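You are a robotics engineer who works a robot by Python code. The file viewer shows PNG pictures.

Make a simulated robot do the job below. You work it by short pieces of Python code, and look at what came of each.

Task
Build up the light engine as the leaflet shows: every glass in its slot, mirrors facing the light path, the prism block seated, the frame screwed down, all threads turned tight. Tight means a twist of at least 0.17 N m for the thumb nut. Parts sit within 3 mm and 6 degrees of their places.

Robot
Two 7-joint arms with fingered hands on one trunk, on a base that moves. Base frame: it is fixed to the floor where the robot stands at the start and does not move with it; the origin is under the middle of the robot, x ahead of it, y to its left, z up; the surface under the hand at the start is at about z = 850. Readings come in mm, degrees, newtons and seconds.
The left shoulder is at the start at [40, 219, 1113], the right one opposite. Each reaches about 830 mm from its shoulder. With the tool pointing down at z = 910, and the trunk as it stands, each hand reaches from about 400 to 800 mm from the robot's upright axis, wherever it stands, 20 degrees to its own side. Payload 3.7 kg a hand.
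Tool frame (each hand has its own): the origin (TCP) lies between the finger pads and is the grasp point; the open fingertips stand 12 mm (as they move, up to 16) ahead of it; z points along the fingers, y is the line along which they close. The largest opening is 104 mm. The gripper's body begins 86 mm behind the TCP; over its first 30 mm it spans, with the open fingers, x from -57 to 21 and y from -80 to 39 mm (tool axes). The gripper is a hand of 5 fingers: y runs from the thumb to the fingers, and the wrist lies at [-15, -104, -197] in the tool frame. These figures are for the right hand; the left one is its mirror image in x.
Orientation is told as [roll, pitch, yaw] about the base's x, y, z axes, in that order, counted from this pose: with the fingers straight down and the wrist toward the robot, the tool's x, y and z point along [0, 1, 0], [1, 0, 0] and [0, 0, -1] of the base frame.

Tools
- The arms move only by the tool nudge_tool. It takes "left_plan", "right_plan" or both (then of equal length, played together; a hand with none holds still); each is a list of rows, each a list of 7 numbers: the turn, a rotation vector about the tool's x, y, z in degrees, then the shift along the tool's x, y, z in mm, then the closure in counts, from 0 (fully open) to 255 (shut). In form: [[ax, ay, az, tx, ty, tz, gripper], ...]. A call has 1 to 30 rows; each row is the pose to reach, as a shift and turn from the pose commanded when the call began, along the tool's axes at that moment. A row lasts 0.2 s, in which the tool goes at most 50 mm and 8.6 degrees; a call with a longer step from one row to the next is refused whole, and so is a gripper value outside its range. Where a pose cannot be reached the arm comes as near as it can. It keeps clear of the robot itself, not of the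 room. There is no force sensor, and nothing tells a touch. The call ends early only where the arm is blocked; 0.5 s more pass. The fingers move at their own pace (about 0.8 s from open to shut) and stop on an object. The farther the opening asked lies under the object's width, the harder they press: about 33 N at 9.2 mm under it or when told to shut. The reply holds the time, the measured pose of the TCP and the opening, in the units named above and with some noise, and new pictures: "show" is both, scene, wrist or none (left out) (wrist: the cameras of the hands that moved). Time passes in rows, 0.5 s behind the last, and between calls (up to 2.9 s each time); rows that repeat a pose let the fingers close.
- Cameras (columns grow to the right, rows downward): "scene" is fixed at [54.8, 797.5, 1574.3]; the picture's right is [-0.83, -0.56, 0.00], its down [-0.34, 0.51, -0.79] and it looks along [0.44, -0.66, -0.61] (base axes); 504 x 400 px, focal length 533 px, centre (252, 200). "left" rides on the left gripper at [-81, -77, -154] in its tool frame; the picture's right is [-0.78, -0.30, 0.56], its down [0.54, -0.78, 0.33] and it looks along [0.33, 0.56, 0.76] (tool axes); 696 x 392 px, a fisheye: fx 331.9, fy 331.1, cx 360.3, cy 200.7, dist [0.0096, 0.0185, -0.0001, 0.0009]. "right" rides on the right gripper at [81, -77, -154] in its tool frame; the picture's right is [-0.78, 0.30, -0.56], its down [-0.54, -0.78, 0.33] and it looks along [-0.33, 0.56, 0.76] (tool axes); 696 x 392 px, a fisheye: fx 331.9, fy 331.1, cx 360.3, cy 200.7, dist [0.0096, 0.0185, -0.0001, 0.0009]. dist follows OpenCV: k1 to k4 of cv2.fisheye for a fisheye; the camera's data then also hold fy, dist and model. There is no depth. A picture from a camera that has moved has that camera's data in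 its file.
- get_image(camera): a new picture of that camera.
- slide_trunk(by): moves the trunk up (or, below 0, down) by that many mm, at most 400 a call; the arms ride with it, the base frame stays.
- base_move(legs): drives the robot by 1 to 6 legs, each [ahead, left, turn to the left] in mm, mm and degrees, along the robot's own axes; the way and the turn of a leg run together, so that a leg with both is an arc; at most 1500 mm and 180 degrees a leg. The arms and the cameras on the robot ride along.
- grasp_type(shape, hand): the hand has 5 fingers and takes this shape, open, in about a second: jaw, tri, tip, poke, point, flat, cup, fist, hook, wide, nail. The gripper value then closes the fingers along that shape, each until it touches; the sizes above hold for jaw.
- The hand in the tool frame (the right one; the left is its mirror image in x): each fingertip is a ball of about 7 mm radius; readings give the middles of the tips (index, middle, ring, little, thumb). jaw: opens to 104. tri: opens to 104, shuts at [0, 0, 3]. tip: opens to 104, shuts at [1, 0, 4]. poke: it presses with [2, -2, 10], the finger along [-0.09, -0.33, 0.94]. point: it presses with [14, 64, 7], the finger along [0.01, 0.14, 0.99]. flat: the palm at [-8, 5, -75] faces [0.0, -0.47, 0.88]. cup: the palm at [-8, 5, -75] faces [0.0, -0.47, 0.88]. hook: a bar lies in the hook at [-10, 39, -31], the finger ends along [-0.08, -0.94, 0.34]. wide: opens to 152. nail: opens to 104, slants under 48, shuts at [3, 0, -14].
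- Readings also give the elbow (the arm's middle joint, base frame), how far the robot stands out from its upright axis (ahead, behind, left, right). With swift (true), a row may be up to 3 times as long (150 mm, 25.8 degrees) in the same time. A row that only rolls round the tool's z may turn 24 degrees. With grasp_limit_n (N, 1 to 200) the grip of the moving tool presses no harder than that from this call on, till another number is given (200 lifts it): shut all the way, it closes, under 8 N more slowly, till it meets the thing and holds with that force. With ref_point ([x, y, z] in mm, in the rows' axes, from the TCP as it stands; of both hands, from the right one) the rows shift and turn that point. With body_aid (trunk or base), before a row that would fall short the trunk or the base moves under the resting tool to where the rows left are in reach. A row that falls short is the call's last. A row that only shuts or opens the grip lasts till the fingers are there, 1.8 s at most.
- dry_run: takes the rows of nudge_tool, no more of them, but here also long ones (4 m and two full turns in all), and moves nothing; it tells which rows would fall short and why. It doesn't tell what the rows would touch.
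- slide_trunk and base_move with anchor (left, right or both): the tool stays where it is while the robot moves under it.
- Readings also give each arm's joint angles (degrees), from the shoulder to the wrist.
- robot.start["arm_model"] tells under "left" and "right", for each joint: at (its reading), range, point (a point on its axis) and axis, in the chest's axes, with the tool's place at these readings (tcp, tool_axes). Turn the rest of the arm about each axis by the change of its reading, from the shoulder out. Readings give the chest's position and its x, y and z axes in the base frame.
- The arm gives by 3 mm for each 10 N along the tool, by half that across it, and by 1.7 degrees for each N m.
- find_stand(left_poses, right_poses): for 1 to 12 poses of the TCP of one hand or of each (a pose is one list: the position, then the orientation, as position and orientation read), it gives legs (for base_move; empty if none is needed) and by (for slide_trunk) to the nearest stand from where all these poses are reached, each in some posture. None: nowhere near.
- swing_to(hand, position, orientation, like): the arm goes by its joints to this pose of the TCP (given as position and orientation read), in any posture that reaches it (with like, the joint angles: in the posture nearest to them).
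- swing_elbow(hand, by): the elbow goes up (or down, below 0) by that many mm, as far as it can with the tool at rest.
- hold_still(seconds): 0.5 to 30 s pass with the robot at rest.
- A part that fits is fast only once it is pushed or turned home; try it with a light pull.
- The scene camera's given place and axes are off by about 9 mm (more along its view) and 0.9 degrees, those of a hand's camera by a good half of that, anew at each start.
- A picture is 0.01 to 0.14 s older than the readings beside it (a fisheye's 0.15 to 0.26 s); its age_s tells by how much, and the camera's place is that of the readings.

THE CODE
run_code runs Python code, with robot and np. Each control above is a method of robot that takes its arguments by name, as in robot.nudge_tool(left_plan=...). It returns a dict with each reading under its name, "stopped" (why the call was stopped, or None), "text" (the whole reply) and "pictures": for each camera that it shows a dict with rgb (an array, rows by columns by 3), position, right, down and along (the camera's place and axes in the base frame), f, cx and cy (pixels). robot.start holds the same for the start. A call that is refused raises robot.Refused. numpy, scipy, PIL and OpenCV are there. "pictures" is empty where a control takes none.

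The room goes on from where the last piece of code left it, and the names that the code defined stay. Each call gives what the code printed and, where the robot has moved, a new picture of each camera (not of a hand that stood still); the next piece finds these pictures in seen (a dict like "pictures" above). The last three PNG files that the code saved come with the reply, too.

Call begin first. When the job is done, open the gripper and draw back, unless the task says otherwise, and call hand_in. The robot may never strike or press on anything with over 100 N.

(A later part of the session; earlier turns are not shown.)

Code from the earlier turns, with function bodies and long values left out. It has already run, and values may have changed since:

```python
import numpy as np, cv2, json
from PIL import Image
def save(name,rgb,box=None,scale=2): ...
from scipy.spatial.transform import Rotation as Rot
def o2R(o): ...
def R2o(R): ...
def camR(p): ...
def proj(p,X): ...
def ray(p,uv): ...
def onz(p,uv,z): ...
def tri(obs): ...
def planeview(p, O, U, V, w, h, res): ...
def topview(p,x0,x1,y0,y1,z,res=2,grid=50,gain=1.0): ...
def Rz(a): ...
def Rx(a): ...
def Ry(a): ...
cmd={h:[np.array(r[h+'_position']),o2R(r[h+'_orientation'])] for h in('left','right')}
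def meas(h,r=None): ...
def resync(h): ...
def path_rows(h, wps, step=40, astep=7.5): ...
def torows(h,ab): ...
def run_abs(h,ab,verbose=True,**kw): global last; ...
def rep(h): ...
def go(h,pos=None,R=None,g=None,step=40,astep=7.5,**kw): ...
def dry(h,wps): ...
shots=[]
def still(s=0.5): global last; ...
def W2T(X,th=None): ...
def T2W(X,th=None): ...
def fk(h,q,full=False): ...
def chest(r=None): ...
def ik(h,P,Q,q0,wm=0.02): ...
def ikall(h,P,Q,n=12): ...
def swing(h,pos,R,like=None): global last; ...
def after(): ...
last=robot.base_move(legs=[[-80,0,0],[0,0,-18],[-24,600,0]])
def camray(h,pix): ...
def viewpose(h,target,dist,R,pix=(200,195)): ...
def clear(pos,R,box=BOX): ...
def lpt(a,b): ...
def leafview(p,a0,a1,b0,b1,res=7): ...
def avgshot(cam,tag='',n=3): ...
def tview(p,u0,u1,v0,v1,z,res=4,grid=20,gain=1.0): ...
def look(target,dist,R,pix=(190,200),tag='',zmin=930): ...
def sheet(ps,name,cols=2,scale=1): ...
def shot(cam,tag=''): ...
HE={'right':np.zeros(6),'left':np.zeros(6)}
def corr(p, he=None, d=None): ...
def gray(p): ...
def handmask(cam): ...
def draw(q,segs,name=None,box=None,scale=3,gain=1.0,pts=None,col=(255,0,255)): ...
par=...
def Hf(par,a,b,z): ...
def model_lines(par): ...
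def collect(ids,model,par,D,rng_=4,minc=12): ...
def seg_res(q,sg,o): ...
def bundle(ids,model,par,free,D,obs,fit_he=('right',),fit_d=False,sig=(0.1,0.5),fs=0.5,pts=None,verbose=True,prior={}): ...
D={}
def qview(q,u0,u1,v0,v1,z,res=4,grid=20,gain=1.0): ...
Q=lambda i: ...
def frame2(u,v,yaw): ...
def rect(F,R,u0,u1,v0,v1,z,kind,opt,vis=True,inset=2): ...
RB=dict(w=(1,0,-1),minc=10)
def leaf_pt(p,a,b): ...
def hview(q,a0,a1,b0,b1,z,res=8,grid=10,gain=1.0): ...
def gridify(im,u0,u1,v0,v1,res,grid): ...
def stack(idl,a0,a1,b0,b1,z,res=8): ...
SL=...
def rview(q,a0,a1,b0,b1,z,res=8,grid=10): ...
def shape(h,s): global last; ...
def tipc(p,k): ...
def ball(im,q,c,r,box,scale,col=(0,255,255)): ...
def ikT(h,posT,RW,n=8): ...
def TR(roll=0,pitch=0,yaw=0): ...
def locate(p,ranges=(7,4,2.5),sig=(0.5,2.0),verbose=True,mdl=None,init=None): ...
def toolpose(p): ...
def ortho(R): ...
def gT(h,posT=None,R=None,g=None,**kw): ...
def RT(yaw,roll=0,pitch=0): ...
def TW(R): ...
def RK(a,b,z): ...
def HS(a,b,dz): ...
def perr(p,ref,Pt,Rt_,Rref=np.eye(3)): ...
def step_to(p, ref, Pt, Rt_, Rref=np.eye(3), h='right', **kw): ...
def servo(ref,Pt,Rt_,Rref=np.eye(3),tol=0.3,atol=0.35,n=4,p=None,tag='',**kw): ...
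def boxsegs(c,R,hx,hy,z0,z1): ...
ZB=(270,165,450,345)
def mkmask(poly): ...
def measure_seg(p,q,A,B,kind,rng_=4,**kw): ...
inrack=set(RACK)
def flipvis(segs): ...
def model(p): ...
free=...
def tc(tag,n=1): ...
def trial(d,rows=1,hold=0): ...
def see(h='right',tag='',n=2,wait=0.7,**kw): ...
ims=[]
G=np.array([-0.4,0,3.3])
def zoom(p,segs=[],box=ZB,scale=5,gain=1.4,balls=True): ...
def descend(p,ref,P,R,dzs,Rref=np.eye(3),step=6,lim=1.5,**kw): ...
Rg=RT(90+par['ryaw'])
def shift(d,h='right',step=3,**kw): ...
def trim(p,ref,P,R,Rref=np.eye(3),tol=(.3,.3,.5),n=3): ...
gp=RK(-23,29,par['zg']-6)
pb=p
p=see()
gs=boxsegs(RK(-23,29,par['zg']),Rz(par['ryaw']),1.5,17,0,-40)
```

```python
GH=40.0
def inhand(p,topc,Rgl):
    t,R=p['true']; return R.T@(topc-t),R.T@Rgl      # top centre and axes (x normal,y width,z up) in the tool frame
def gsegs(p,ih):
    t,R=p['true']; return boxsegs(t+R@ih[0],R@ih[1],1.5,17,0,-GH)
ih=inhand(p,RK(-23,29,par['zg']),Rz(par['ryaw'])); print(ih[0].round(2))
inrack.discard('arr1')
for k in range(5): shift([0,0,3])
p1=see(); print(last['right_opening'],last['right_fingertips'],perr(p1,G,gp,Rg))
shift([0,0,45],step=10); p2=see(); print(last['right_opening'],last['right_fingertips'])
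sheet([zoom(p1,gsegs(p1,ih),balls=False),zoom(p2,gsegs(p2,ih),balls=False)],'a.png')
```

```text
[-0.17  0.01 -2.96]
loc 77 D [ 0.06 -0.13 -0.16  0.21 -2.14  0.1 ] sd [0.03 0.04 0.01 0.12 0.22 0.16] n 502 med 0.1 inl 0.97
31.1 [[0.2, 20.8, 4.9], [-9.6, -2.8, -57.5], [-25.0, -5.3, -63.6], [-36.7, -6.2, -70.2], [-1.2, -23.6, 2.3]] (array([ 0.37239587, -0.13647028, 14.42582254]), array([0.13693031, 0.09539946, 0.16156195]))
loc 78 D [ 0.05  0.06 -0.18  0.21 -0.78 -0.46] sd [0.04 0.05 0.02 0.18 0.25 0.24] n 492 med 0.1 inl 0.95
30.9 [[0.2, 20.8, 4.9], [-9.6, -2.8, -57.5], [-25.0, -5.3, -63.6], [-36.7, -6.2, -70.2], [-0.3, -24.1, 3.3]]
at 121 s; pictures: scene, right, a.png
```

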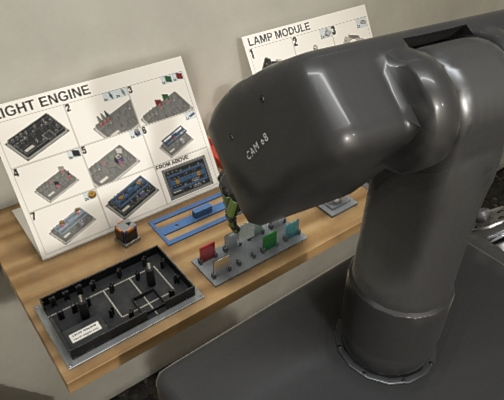

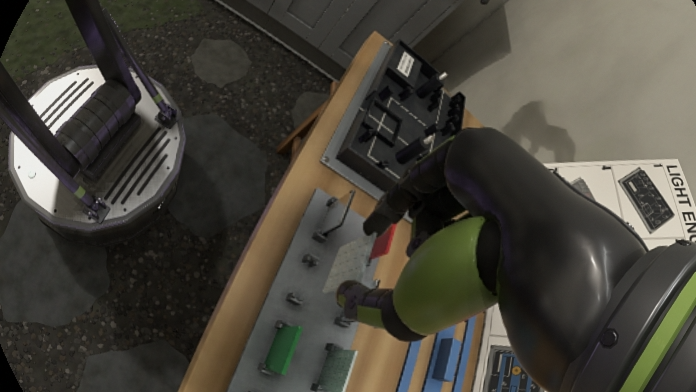

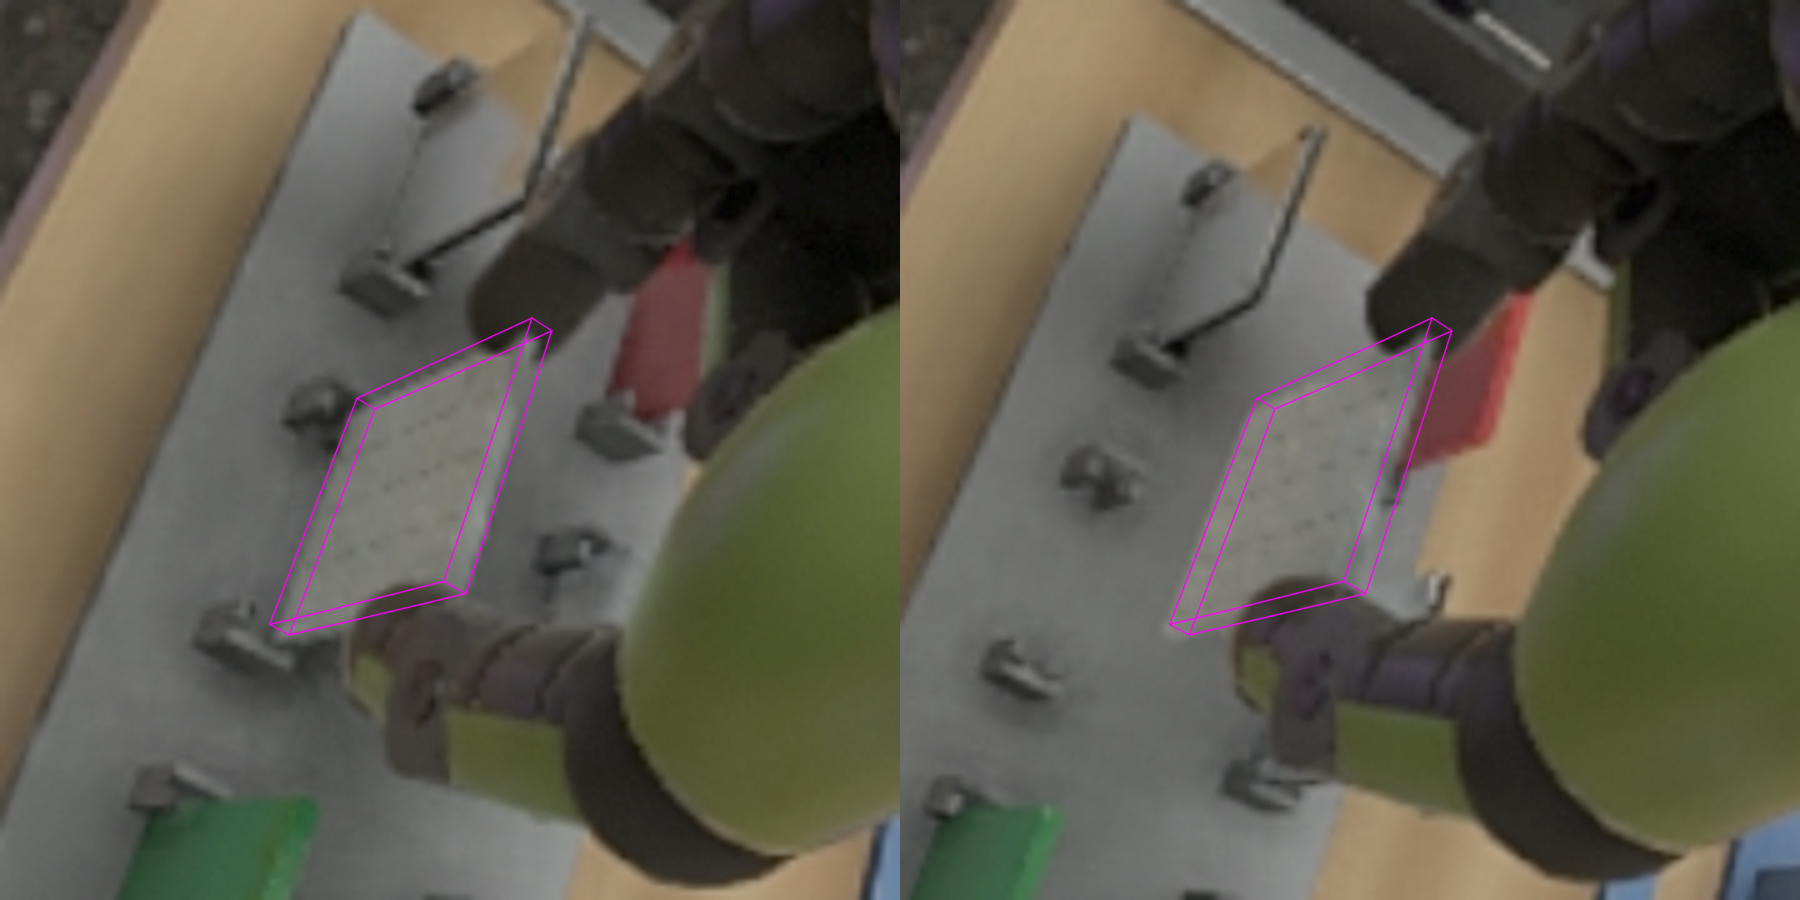

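```python
shift([0,0,25],step=12)
def slotpose(k,flip=False):
    a,b,an=SL[k]; return HS(a,b,0),Rz(par['hyaw']+an-90+(180 if flip else 0))   # bottom centre, glass axes
def toolfor(ih,Pb,Rgl):
    # tool pose (table axes) that puts the glass bottom centre at Pb with axes Rgl
    R=Rgl@ih[1].T; return Pb-R@(ih[0]+ih[1]@[0,0,-GH]),R
Pb,Rs=slotpose('s1'); t,R=toolfor(ih,Pb+[0,0,80],Rs); print(t,R2o(R))
print(dry('right',[(T2W(t),TW(R)),(T2W(t-[0,0,80]),TW(R))])[:200])
gT('right',t,TW(R),step=25,astep=6); print(last['right_joint angles'])
shift([0,0,-40],step=12)
p=see(); pl=see('left'); print(last['right_opening'],last['right_fingertips'])
def zoomL(pl,c,segs=[],half=45,scale=10,gain=1.5):
    q=Q(pl['id']); c=proj(q,c); return draw(q,segs,None,(int(c[0])-half,int(c[1])-half,int(c[0])+half,int(c[1])+half),scale,gain)
sheet([zoom(p,gsegs(p,ih),balls=False),zoomL(pl,p['true'][0]-[0,0,25],gsegs(p,ih))],'a.png')
```

```text
[477.60358242 673.96886756 975.60909397] [ 0.11270591 -0.12984969  0.16151257]
every row is in reach
right fingertips at the last pose, as now bent (base frame): [[688.0, 480.0, 892.0], [662.0, 479.0, 953.0], [655.0, 464.0, 959.0], [650.0, 453.0, 964.0], [645.0, 493.0, 892.0]]
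right t 125.5 pos [667.8 487.4 975.6] ori [0.3, 0.0, -18.5] open 31.8 err [ 0.3  0.8 -0. ] [ 0.2  0.1 -0.1]
[68.5, -8.1, -61.3, 65.4, 23.3, -88.4, 58.8]
loc 79 D [-0.19 -0.38 -0.14  0.67 -0.23 -0.76] sd [0.09 0.26 0.05 0.95 0.36 0.7 ] n 119 med 0.11 inl 0.91
loc 80 D [ 1.01  0.19 -0.37 10.87 -4.36  0.74] sd [0.05 0.16 0.03 0.44 0.96 0.55] n 205 med 0.28 inl 0.81
31.8 [[0.2, 20.8, 4.9], [-9.6, -2.8, -57.5], [-25.0, -5.3, -63.6], [-36.7, -6.2, -70.2], [-0.8, -23.7, 2.5]]
at 128 s; pictures: scene, right, a.png
```

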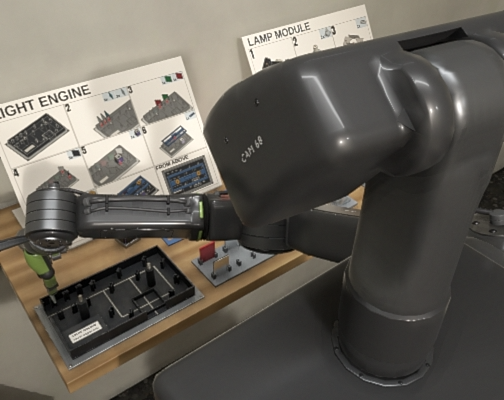

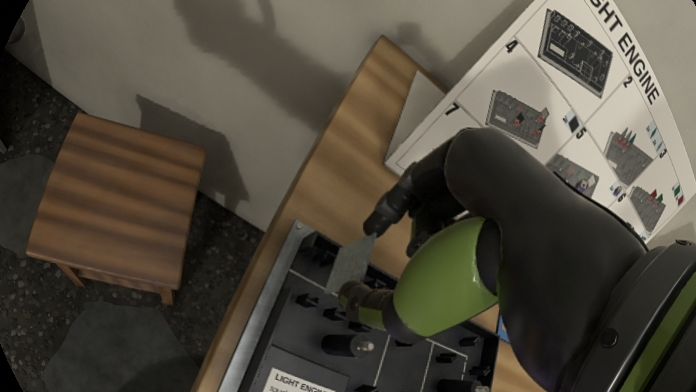

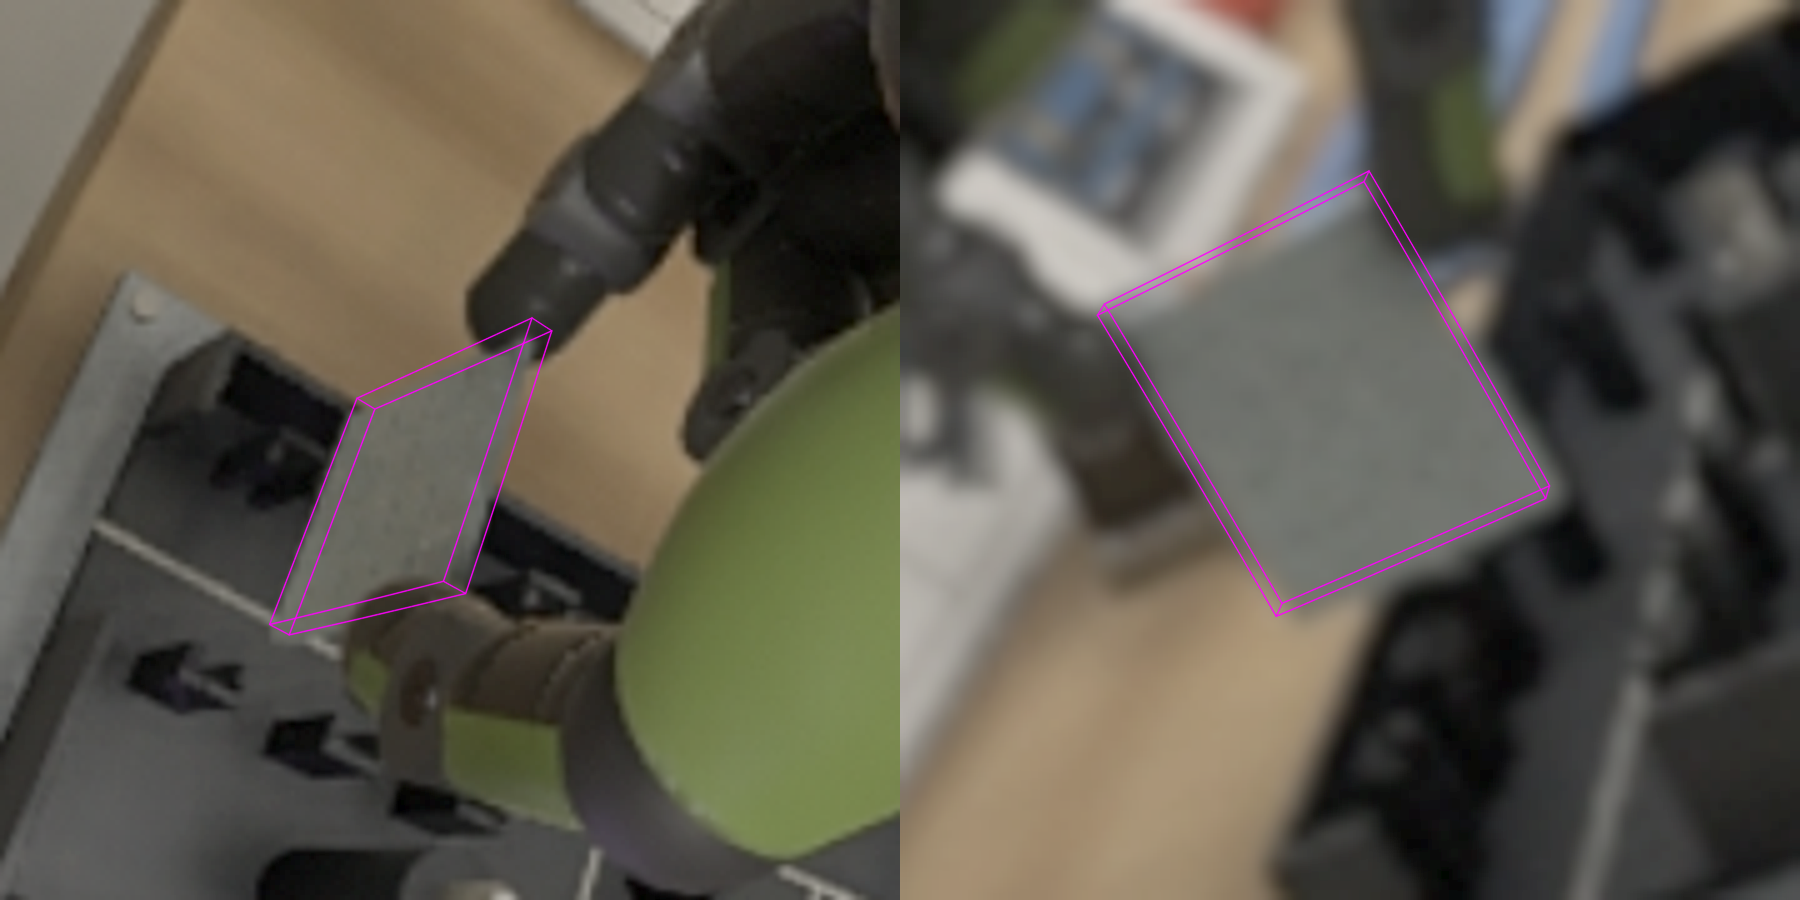

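```python
par.update(Lu=628.,Lv=644.,Lz=853.,Lyaw=0.,Ltilt=26.)
def lview(q,res=3.5):
    O=leaf_pt(par,-15,315); return gridify(planeview(q,O,(leaf_pt(par,1,0)-leaf_pt(par,0,0)),(leaf_pt(par,0,0)-leaf_pt(par,0,1)),450,330,res),-15,315,-435,15,res,20)
Image.fromarray(lview(Q(2))).save('a.png'); Image.fromarray(lview(Q(26))).save('b.png')
sheet([draw(Q(79),model(par),None,(150,0,696,392),1.8,1.3),draw(Q(80),model(par),None,(300,0,696,392),1.8,1.3)],'c.png')
```

```text
at 128 s; pictures: a.png, b.png, c.png
```

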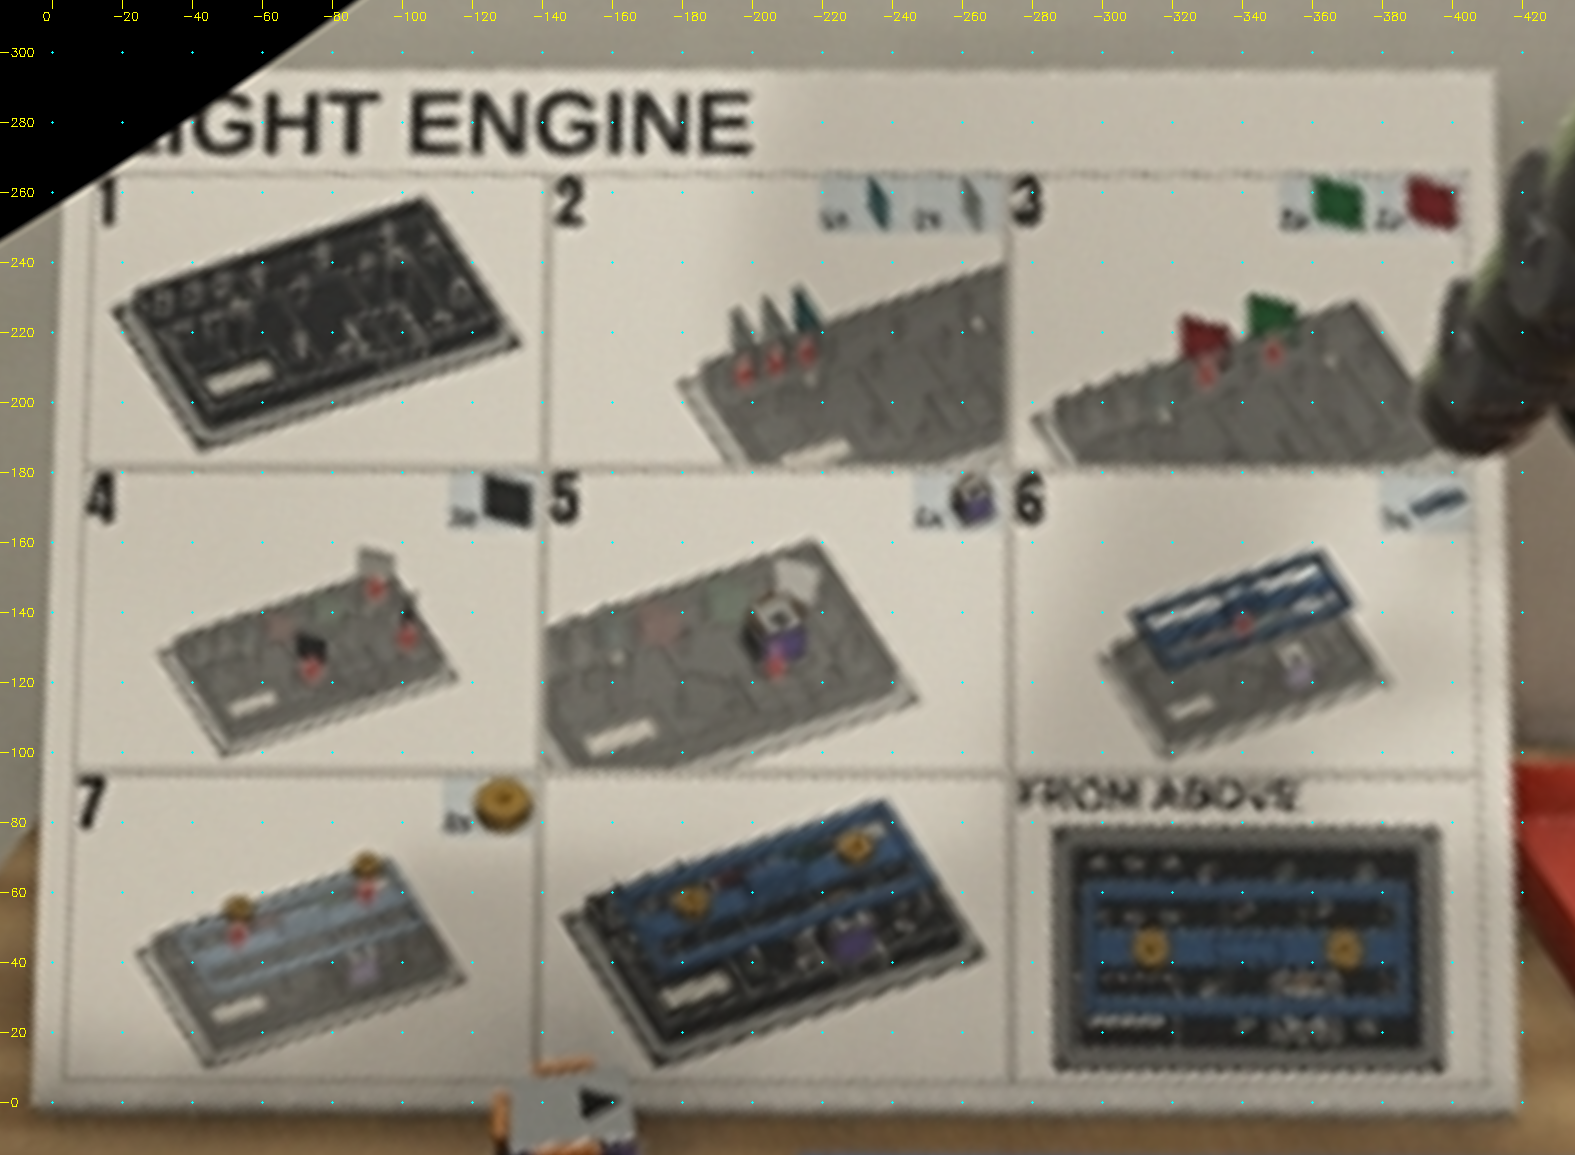

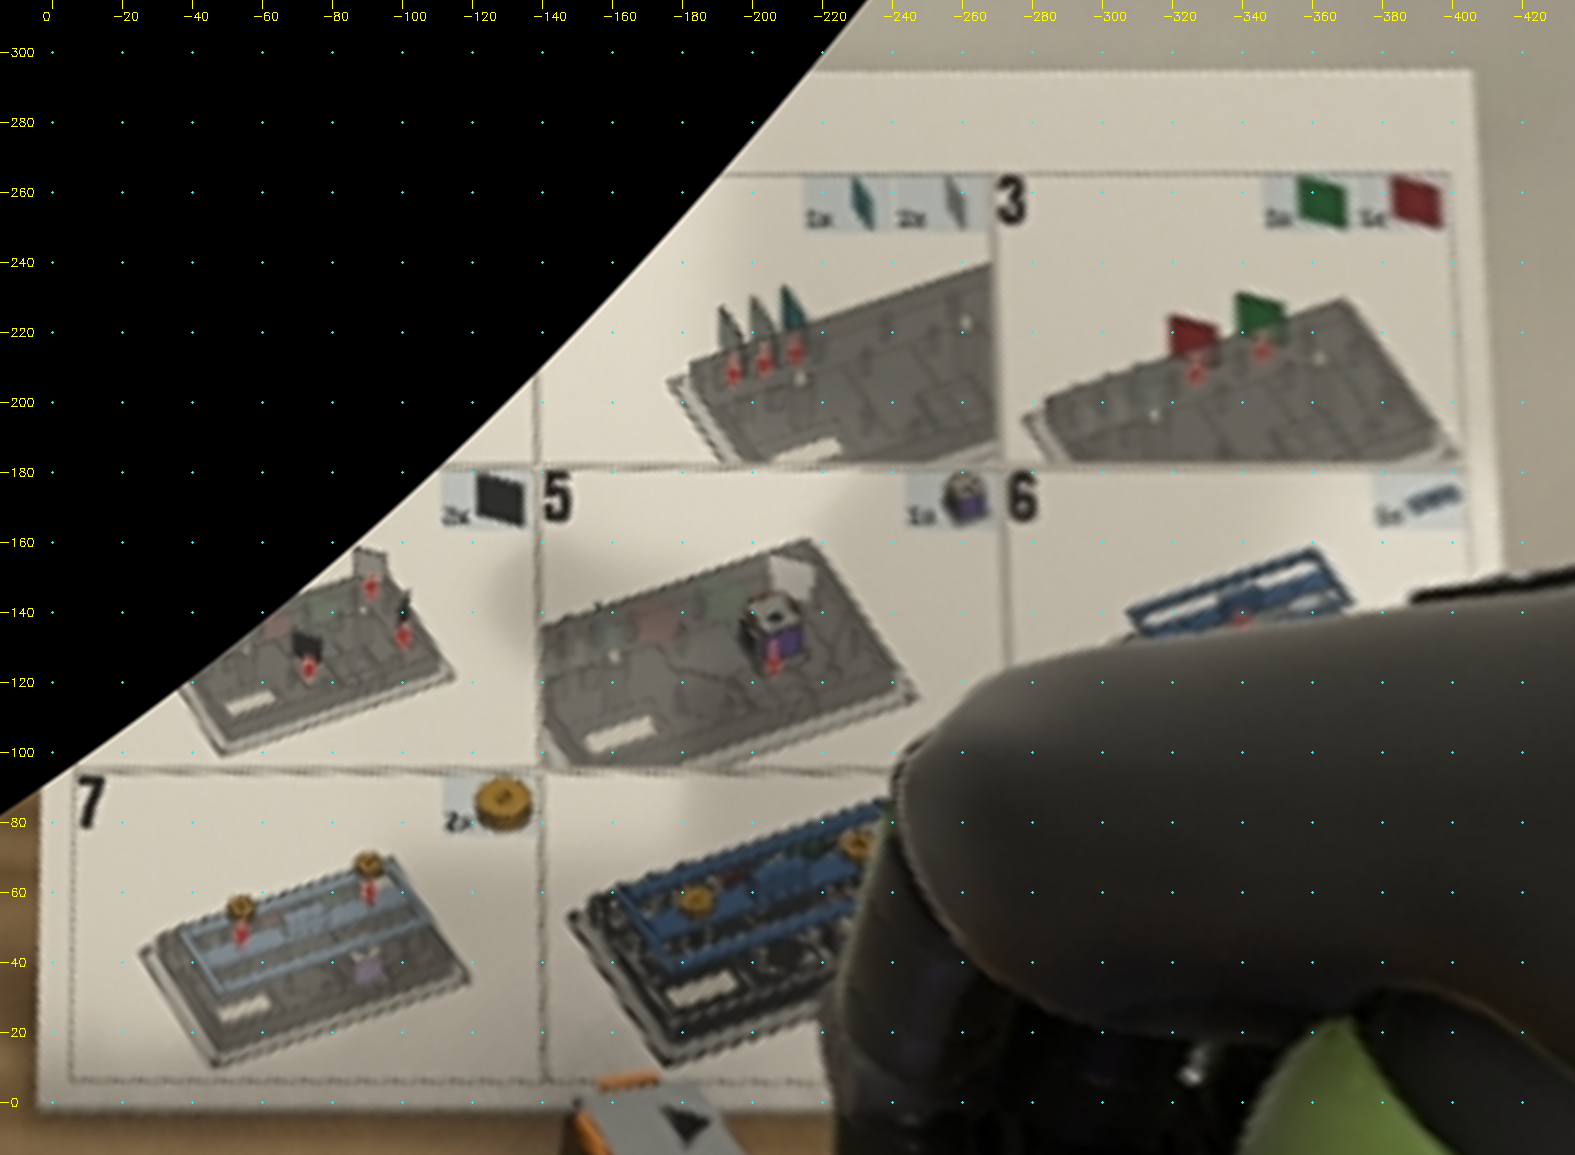

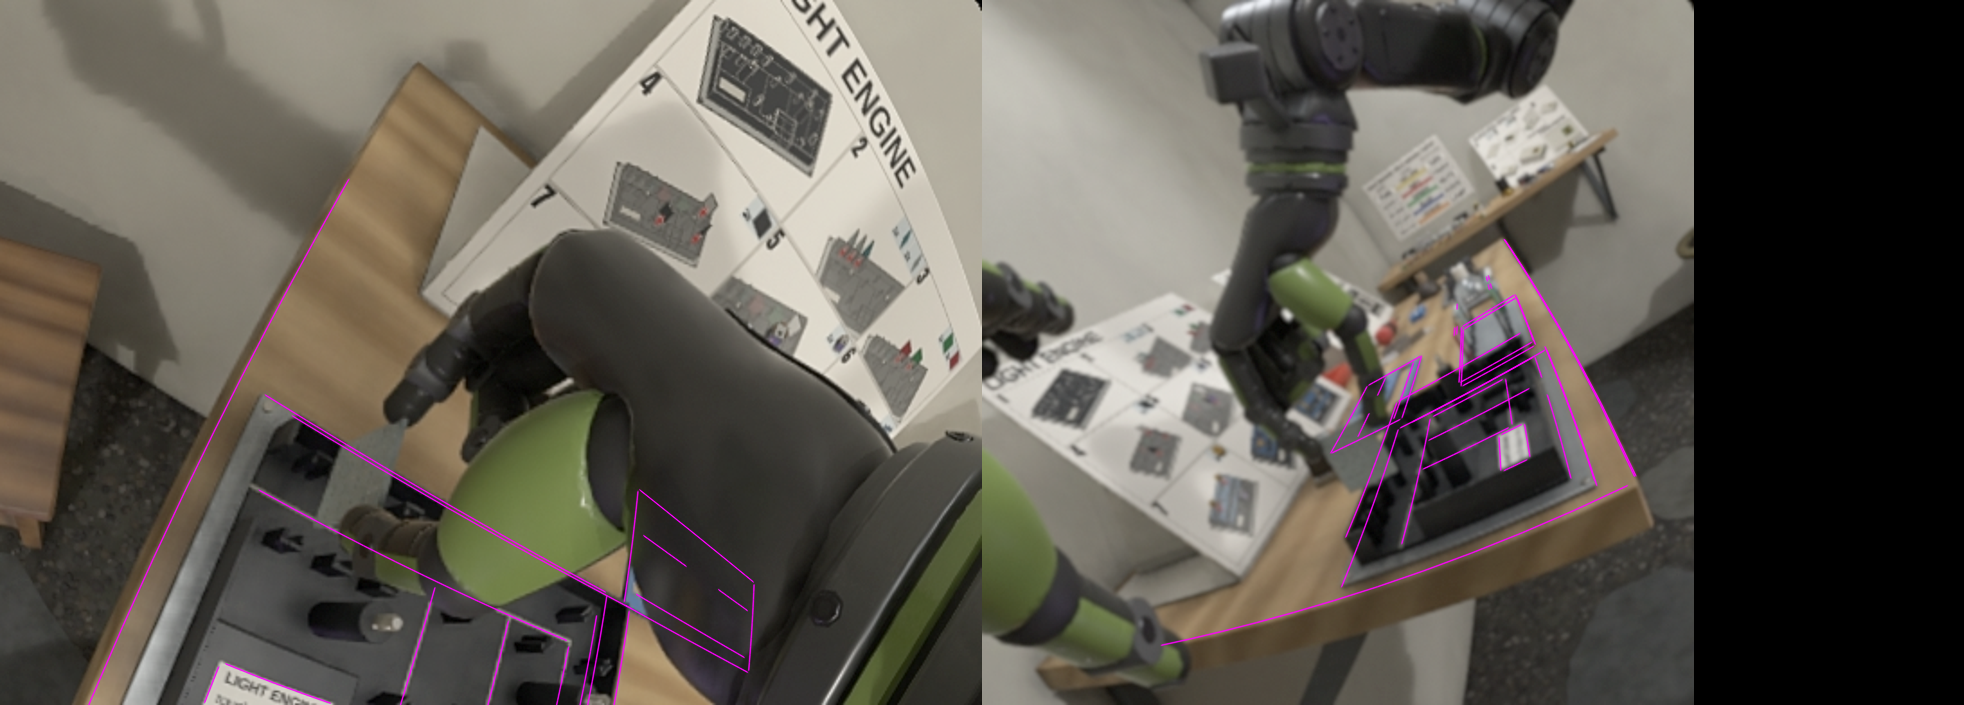

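```python
model_old=model
par.update(Ltilt=30.,Lu=627.,Lv=644.,Lz=853.,La0=-5.,La1=4.,La2=139.,La3=274.,La4=409.,La5=418.,Lb0=-2.,Lb1=7.,Lb2=96.,Lb3=186.,Lb4=274.,Lb5=305.,tvb=0.,tub2=535.,wv1b=154.,pv1=166.,pu1=118.,pu1t=118.)
def model(p):
    M=model_old(p); L=lambda a,b:leaf_pt(p,a,b); o=dict(minc=10)
    for k in(2,3): M.append((L(p['La%d'%k],p['Lb1']+3),L(p['La%d'%k],p['Lb4']-3),'valley',o))
    for k in(2,3): M.append((L(p['La1']+3,p['Lb%d'%k]),L(p['La4']-3,p['Lb%d'%k]),'valley',o))
    for k in(1,4):
        M.append((L(p['La%d'%k],p['Lb1']+3),L(p['La%d'%k],p['Lb4']-3),'valley',o)); M.append((L(p['La1']+3,p['Lb%d'%k]),L(p['La4']-3,p['Lb%d'%k]),'valley',o))
    F,R=frame2(p['hu'],p['hv'],p['hyaw']); z=p['zp']
    M+=flipvis(rect(F,R,p['pu0b'],p['pu1'],p['pv0'],p['pv1'],p['zt'],'down',RB))[3:4]
    M+=rect(F,R,p['pu0b'],p['pu1t'],p['pv0'],p['pv1'],p['zp'],'down',RB)[0:1]
    M+=[(F(-27,p['wv1b'],z),F(55,p['wv1b'],z),'down',dict(vis=[0,1,0],minc=20))]
    T,RT_=frame2(p['tu'],p['tv'],p['tyaw'])
    M+=[(T(5,p['tvb'],p['zt']),T(500,p['tvb'],p['zt']),'up',dict(vis=[0,1,0],minc=10))]
    return M
newp=['Lu','Lv','Ltilt','Lyaw','La1','La2','La3','La4','Lb1','Lb2','Lb3','Lb4','tvb','wv1b','pv1','pu1t']
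ids=[2,8,9,10,11,12,13,14,15,16,26,28,34,70,76,78]
for rg,fs in((9,3),(6,1.5),(4,.8)):
    obs=collect(ids,model,par,D,rg); sd=bundle(ids,model,par,[k for k in newp if k[0]=='L'],D,obs,fit_he=(),fit_d=False,fs=fs,verbose=rg<5,prior={k:(par[k],5) for k in newp})
ims=[draw(Q(i),model(par),None,(150,0,696,392),1.2,1.2,np.vstack([o[3] for o in obs if o[0]==i])) for i in(2,9,26,76)]+[draw(Q(i),model(par),None,(150,0,696,392),1.2,1.2) for i in(79,80)]
sheet(ims,'a.png',3)
```

```text
med|r| {2: (0.1, 1067), 8: (0.2, 1093), 9: (0.12, 1098), 10: (0.1, 718), 11: (0.2, 799), 12: (0.2, 864), 13: (0.19, 1060), 14: (0.1, 711), 15: (0.1, 970), 16: (0.1, 1070), 26: (0.16, 1103), 28: (0.1, 541), 34: (0.1, 646), 70: (0.1, 645), 76: (0.1, 641), 78: (0.1, 610)}
{'Lu': (620.13, 0.14), 'Lv': (643.85, 2.24), 'Ltilt': (30.21, 0.04), 'Lyaw': (-0.15, 0.02), 'La1': (-5.02, 2.24), 'La2': (139.13, 2.24), 'La3': (273.58, 2.24), 'La4': (418.47, 2.24), 'Lb1': (11.64, 0.09), 'Lb2': (98.2, 0.07), 'Lb3': (186.5, 0.08), 'Lb4': (273.54, 0.1)}
at 128 s; pictures: a.png
```

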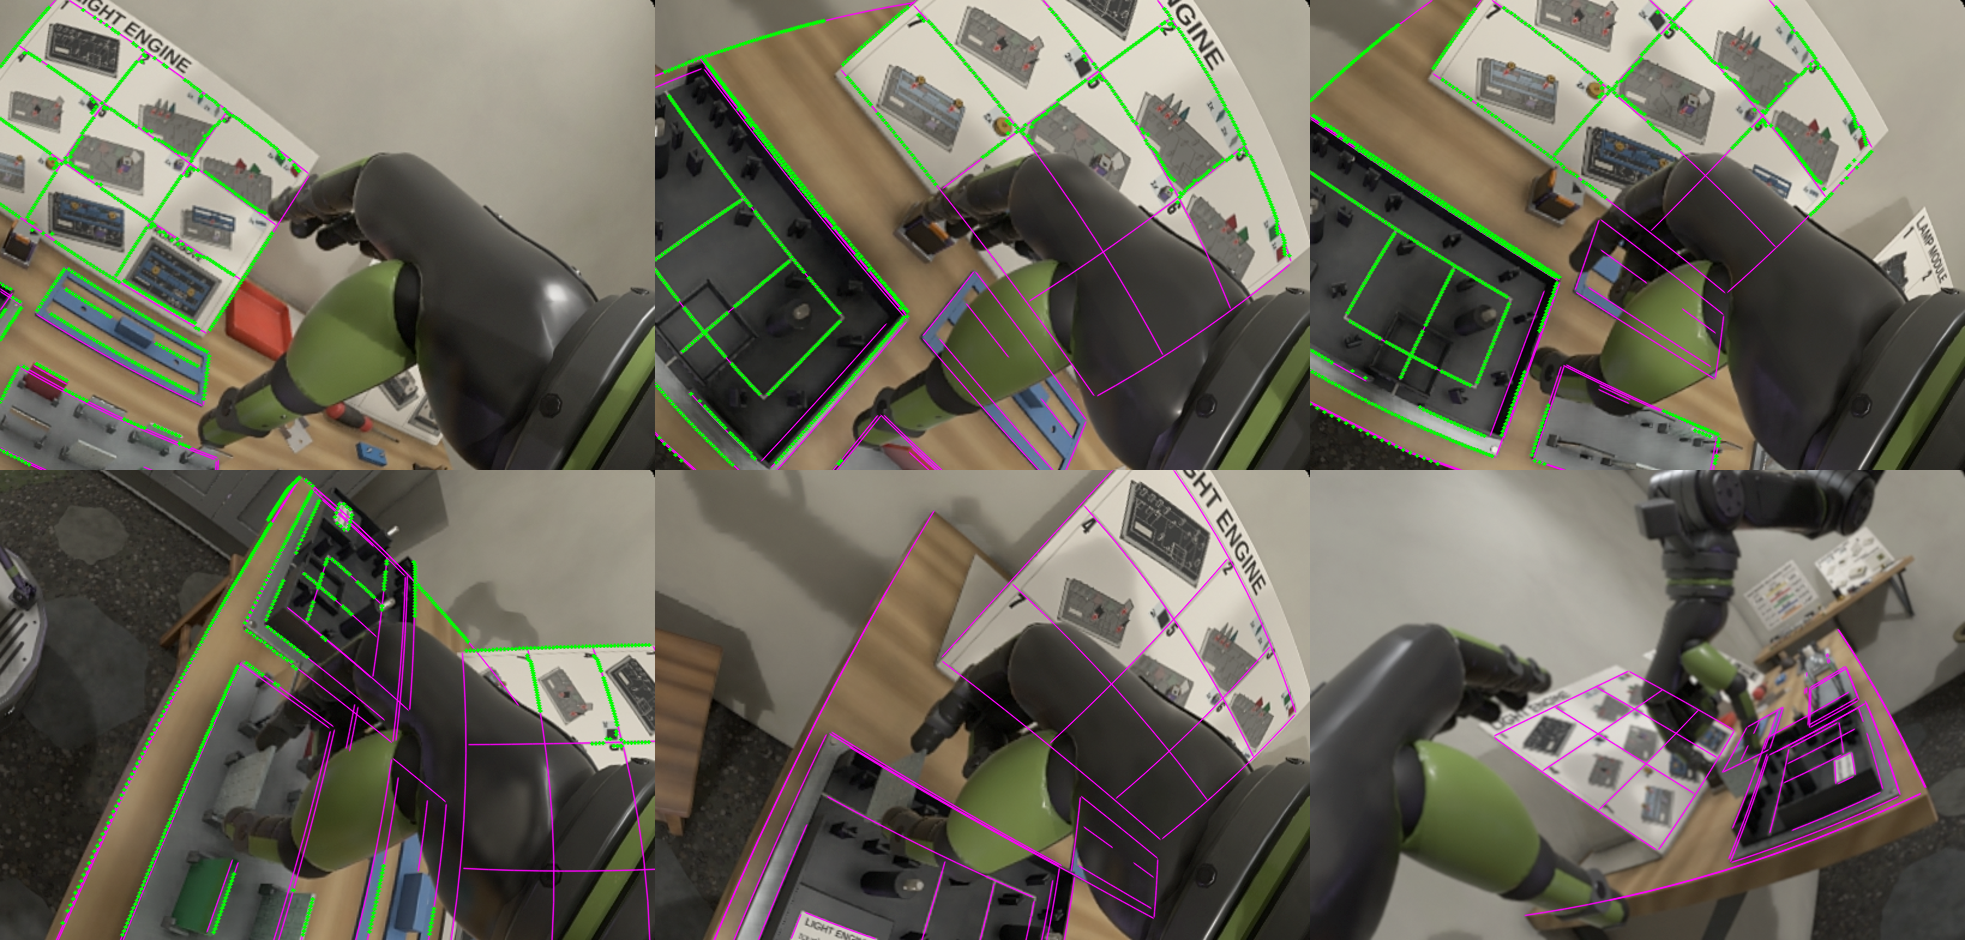

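```python
placed={}   # slot -> name
def occluders(p):
    F,R=frame2(par['hu'],par['hv'],par['hyaw']); zp,zw=par['zp'],par['zw']; B=[]
    def hb(a0,a1,b0,b1,z0,z1): B.append((F((a0+a1)/2,(b0+b1)/2,(z0+z1)/2),R,np.array([a1-a0,b1-b0,z1-z0])/2))
    hb(100.8,102.8,-77,153,zp,zw-.2); hb(-29.5,102.8,-77,-75,zp,zw-.2); hb(-29.5,-27.5,-77,-18,zp,zw-.2); hb(-29.5,-27.5,18,153,zp,zw-.2); hb(-29.5,58,151,153,zp,zw-.2); hb(94,102.8,151,153,zp,zw-.2)
    for b in(102,-26): hb(30,46,b-8,b+8,zp,par['zf']+41); hb(34,42,b-4,b+4,zp,par['zf']+54)
    for k in p.get('placed',[]):
        Pb,Rs=slotpose(k); B.append((Pb+[0,0,20],Rs,np.array([3,18,21.])))
    B+=p.get('boxes',[])
    return B
def hidden(q,X,B):
    out=np.zeros(len(X),bool); c=q['position']
    for ctr,R,h in B:
        o=(c-ctr)@R; d=(X-c)@R; d=np.where(np.abs(d)<1e-9,1e-9,d)
        t1=(-h-o)/d; t2=(h-o)/d; tn=np.minimum(t1,t2).max(1); tf=np.maximum(t1,t2).min(1)
        out|=(tn<tf)&(tn>0)&(tn<1-2.0/np.linalg.norm(X-c,axis=1))
    return out
def collect(ids,model,par,D,rng_=4,minc=12):
    obs=[]
    for i in ids:
        p=shots[i]; q=corr(p,None,D.get(i)); B=occluders(p)
        for j,sg in enumerate(model(par)):
            opt=dict(sg[3]) if len(sg)>3 else {}
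            vis=opt.pop('vis',None); A_,B_=np.array(sg[0]),np.array(sg[1])
            if vis is not None and np.dot(q['position']-(A_+B_)/2,vis)<=0: continue
            opt.setdefault('minc',minc)
            m=measure_seg(p,q,A_,B_,sg[2],rng_,**opt)
            if m:
                ok=~hidden(q,A_+(B_-A_)*m[0][:,None],B)
                if ok.any(): obs.append((i,j)+tuple(a[ok] for a in m))
    return obs
def heldbox(p,ih,pad=2.5):
    t,R=p['true']; return (t+R@(ih[0]+ih[1]@[0,0,-20]),R@ih[1],np.array([1.5+pad,17+pad,20+pad]))
def handbox(p):
    t,R=p['true']; return (t+R@[-10,0,-70],R,np.array([40,60,82.]))
shots[79]['boxes']=[heldbox(shots[79],ih)]; shots[80]['boxes']=[heldbox(shots[79],ih),handbox(shots[79])]
par.update(La1=5.3,La4=407.5)
ids=[2,8,9,10,11,12,13,14,15,16,26,28,34,70,76,78,79,25,27,80]
HE['left']=np.zeros(6)
# move the left camera's common offset into its mount correction
p=shots[27]; qa=Q(27); qb=corr(p); Rb=camR(qb); HE['left']=np.r_[np.degrees(Rot.from_matrix(Rb.T@camR(qa)).as_rotvec()),Rb.T@(qa['position']-qb['position'])]
for i in(25,27,80): D[i]=np.zeros(6)
free=free+[k for k in newp if k not in free and k!='Lv']
pri={k:(par[k],5) for k in free}
for rg,fs in((3,.8),(3,.5),(2.5,.4)):
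    obs=collect(ids,model,par,D,rg); sd=bundle(ids,model,par,free,D,obs,fit_he=('left',),fit_d=True,sig=(0.25,1.0),fs=fs,verbose=rg<3,prior=pri)
sheet([draw(Q(i),model(par),None,(150,0,696,392),1.8,1.2,np.vstack([o[3] for o in obs if o[0]==i])) for i in(79,80)],'a.png',2)
```

```text
med|r| {2: (0.1, 1031), 8: (0.11, 972), 9: (0.1, 1002), 10: (0.1, 690), 11: (0.13, 775), 12: (0.17, 869), 13: (0.1, 1032), 14: (0.1, 709), 15: (0.1, 963), 16: (0.1, 1045), 26: (0.11, 1086), 28: (0.1, 524), 34: (0.1, 615), 70: (0.1, 610), 76: (0.1, 599), 78: (0.1, 597), 79: (0.13, 633), 25: (0.19, 608), 27: (0.19, 613), 80: (0.3, 346)}
{'hu': (401.34, 0.27), 'hv': (537.76, 0.25), 'hyaw': (0.04, 0.05), 'zf': (858.49, 0.25), 'zt': (851.04, 0.26), 'tu': (339.61, 0.35), 'tv': (714.03, 0.27), 'tyaw': (0.06, 0.05), 'zp': (854.81, 0.26), 'pu0': (-41.74, 0.04), 'zl': (872.7, 0.26), 'lab_u0': (-13.15, 0.04), 'lab_u1': (5.15, 0.04), 'lab_v0': (92.65, 0.07), 'lab_v1': (142.83, 0.1), 'zw': (878.62, 0.27), 'wu1': (103.38, 0.07), 'wv0': (-77.55, 0.06), 'ru': (409.45, 0.27), 'rv': (305.4, 0.26), 'ryaw': (0.05, 0.05), 'zr': (855.63, 0.28), 'rhu': (41.92, 0.04), 'rhv': (114.02, 0.08), 'fu': (559.33, 2.51), 'fv': (322.98, 0.32), 'fyaw': (-0.88, 0.06), 'zfr': (854.49, 0.3), 'fhu': (43.76, 2.5), 'fhv': (107.8, 0.09), 'fiu': (32.43, 2.5), 'fbu': (11.86, 2.5), 'zg': (896.33, 0.26), 'wu0': (-29.83, 0.04), 'wv0b': (-77.93, 0.06), 'pv0': (-89.79, 0.05), 'pu1': (108.34, 2.59), 'rhub': (41.69, 0.04), 'rhvb': (114.02, 0.09), 'pu0b': (-41.71, 0.03), 'tub': (-0.52, 0.04), 'Lu': (621.16, 0.38), 'Ltilt': (30.02, 0.04), 'Lyaw': (-0.24, 0.05), 'La1': (5.34, 0.35), 'La2': (138.91, 0.34), 'La3': (273.24, 0.35), 'La4': (407.14, 0.37), 'Lb1': (10.69, 0.32), 'Lb2': (97.66, 0.31), 'Lb3': (185.69, 0.31), 'Lb4': (272.94, 0.31), 'tvb':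 (1.06, 0.13), 'wv1b': (153.59, 0.12), 'pv1': (165.44, 0.12), 'pu1t': (117.49, 0.06)}
HE left [-0.34  0.72  0.51 -2.58  3.74 11.06] [0.14 0.14 0.14 0.69 0.67 0.68]
 D 2 [ 0.03 -0.03 -0.2   0.75  0.93 -0.76]
 D 8 [-0.08 -0.12 -0.23  0.04  0.78 -1.16]
 D 9 [-0.08 -0.06 -0.03  1.36  0.74  0.04]
 D 10 [-0.07  0.02 -0.02 -0.69 -0.2  -0.21]
 D 11 [-0.01 -0.   -0.03  0.49  1.4   0.38]
 D 12 [-0.29  0.18  0.17  0.07 -0.2  -0.4 ]
 D 13 [ 0.11  0.11  1.39 -2.74 -0.75  0.71]
 D 14 [-0.23 -0.03  0.19 -0.82  1.09  0.93]
 D 15 [ 0.02  0.01 -0.    0.42 -0.9   0.13]
 D 16 [ 0.06  0.02 -0.05  0.35 -0.19  0.7 ]
 D 26 [-0.09 -0.08 -0.09  0.41 -0.19 -0.75]
 D 28 [-0.07 -0.04 -0.06 -0.08 -0.33 -0.94]
 D 34 [-0.08 -0.11 -0.16 -1.56  0.45  0.98]
 D 70 [-0.01 -0.04 -0.08 -0.16 -0.63  0.54]
 D 76 [-0.02 -0.12 -0.05  0.28 -0.94 -0.33]
 D 78 [-0.01  0.04 -0.16 -0.04 -0.37 -0.37]
 D 79 [-0.01  0.02 -0.02  1.5  -0.5   0.7 ]
 D 25 [ 0.07  0.04 -0.04  0.92  0.54 -0.15]
 D 27 [ 0.05  0.06 -0.03 -0.33 -0.38  0.3 ]
 D 80 [ 0.1  -0.1  -0.03 -0.18 -0.39 -0.18]
at 128 s; pictures: a.png
```

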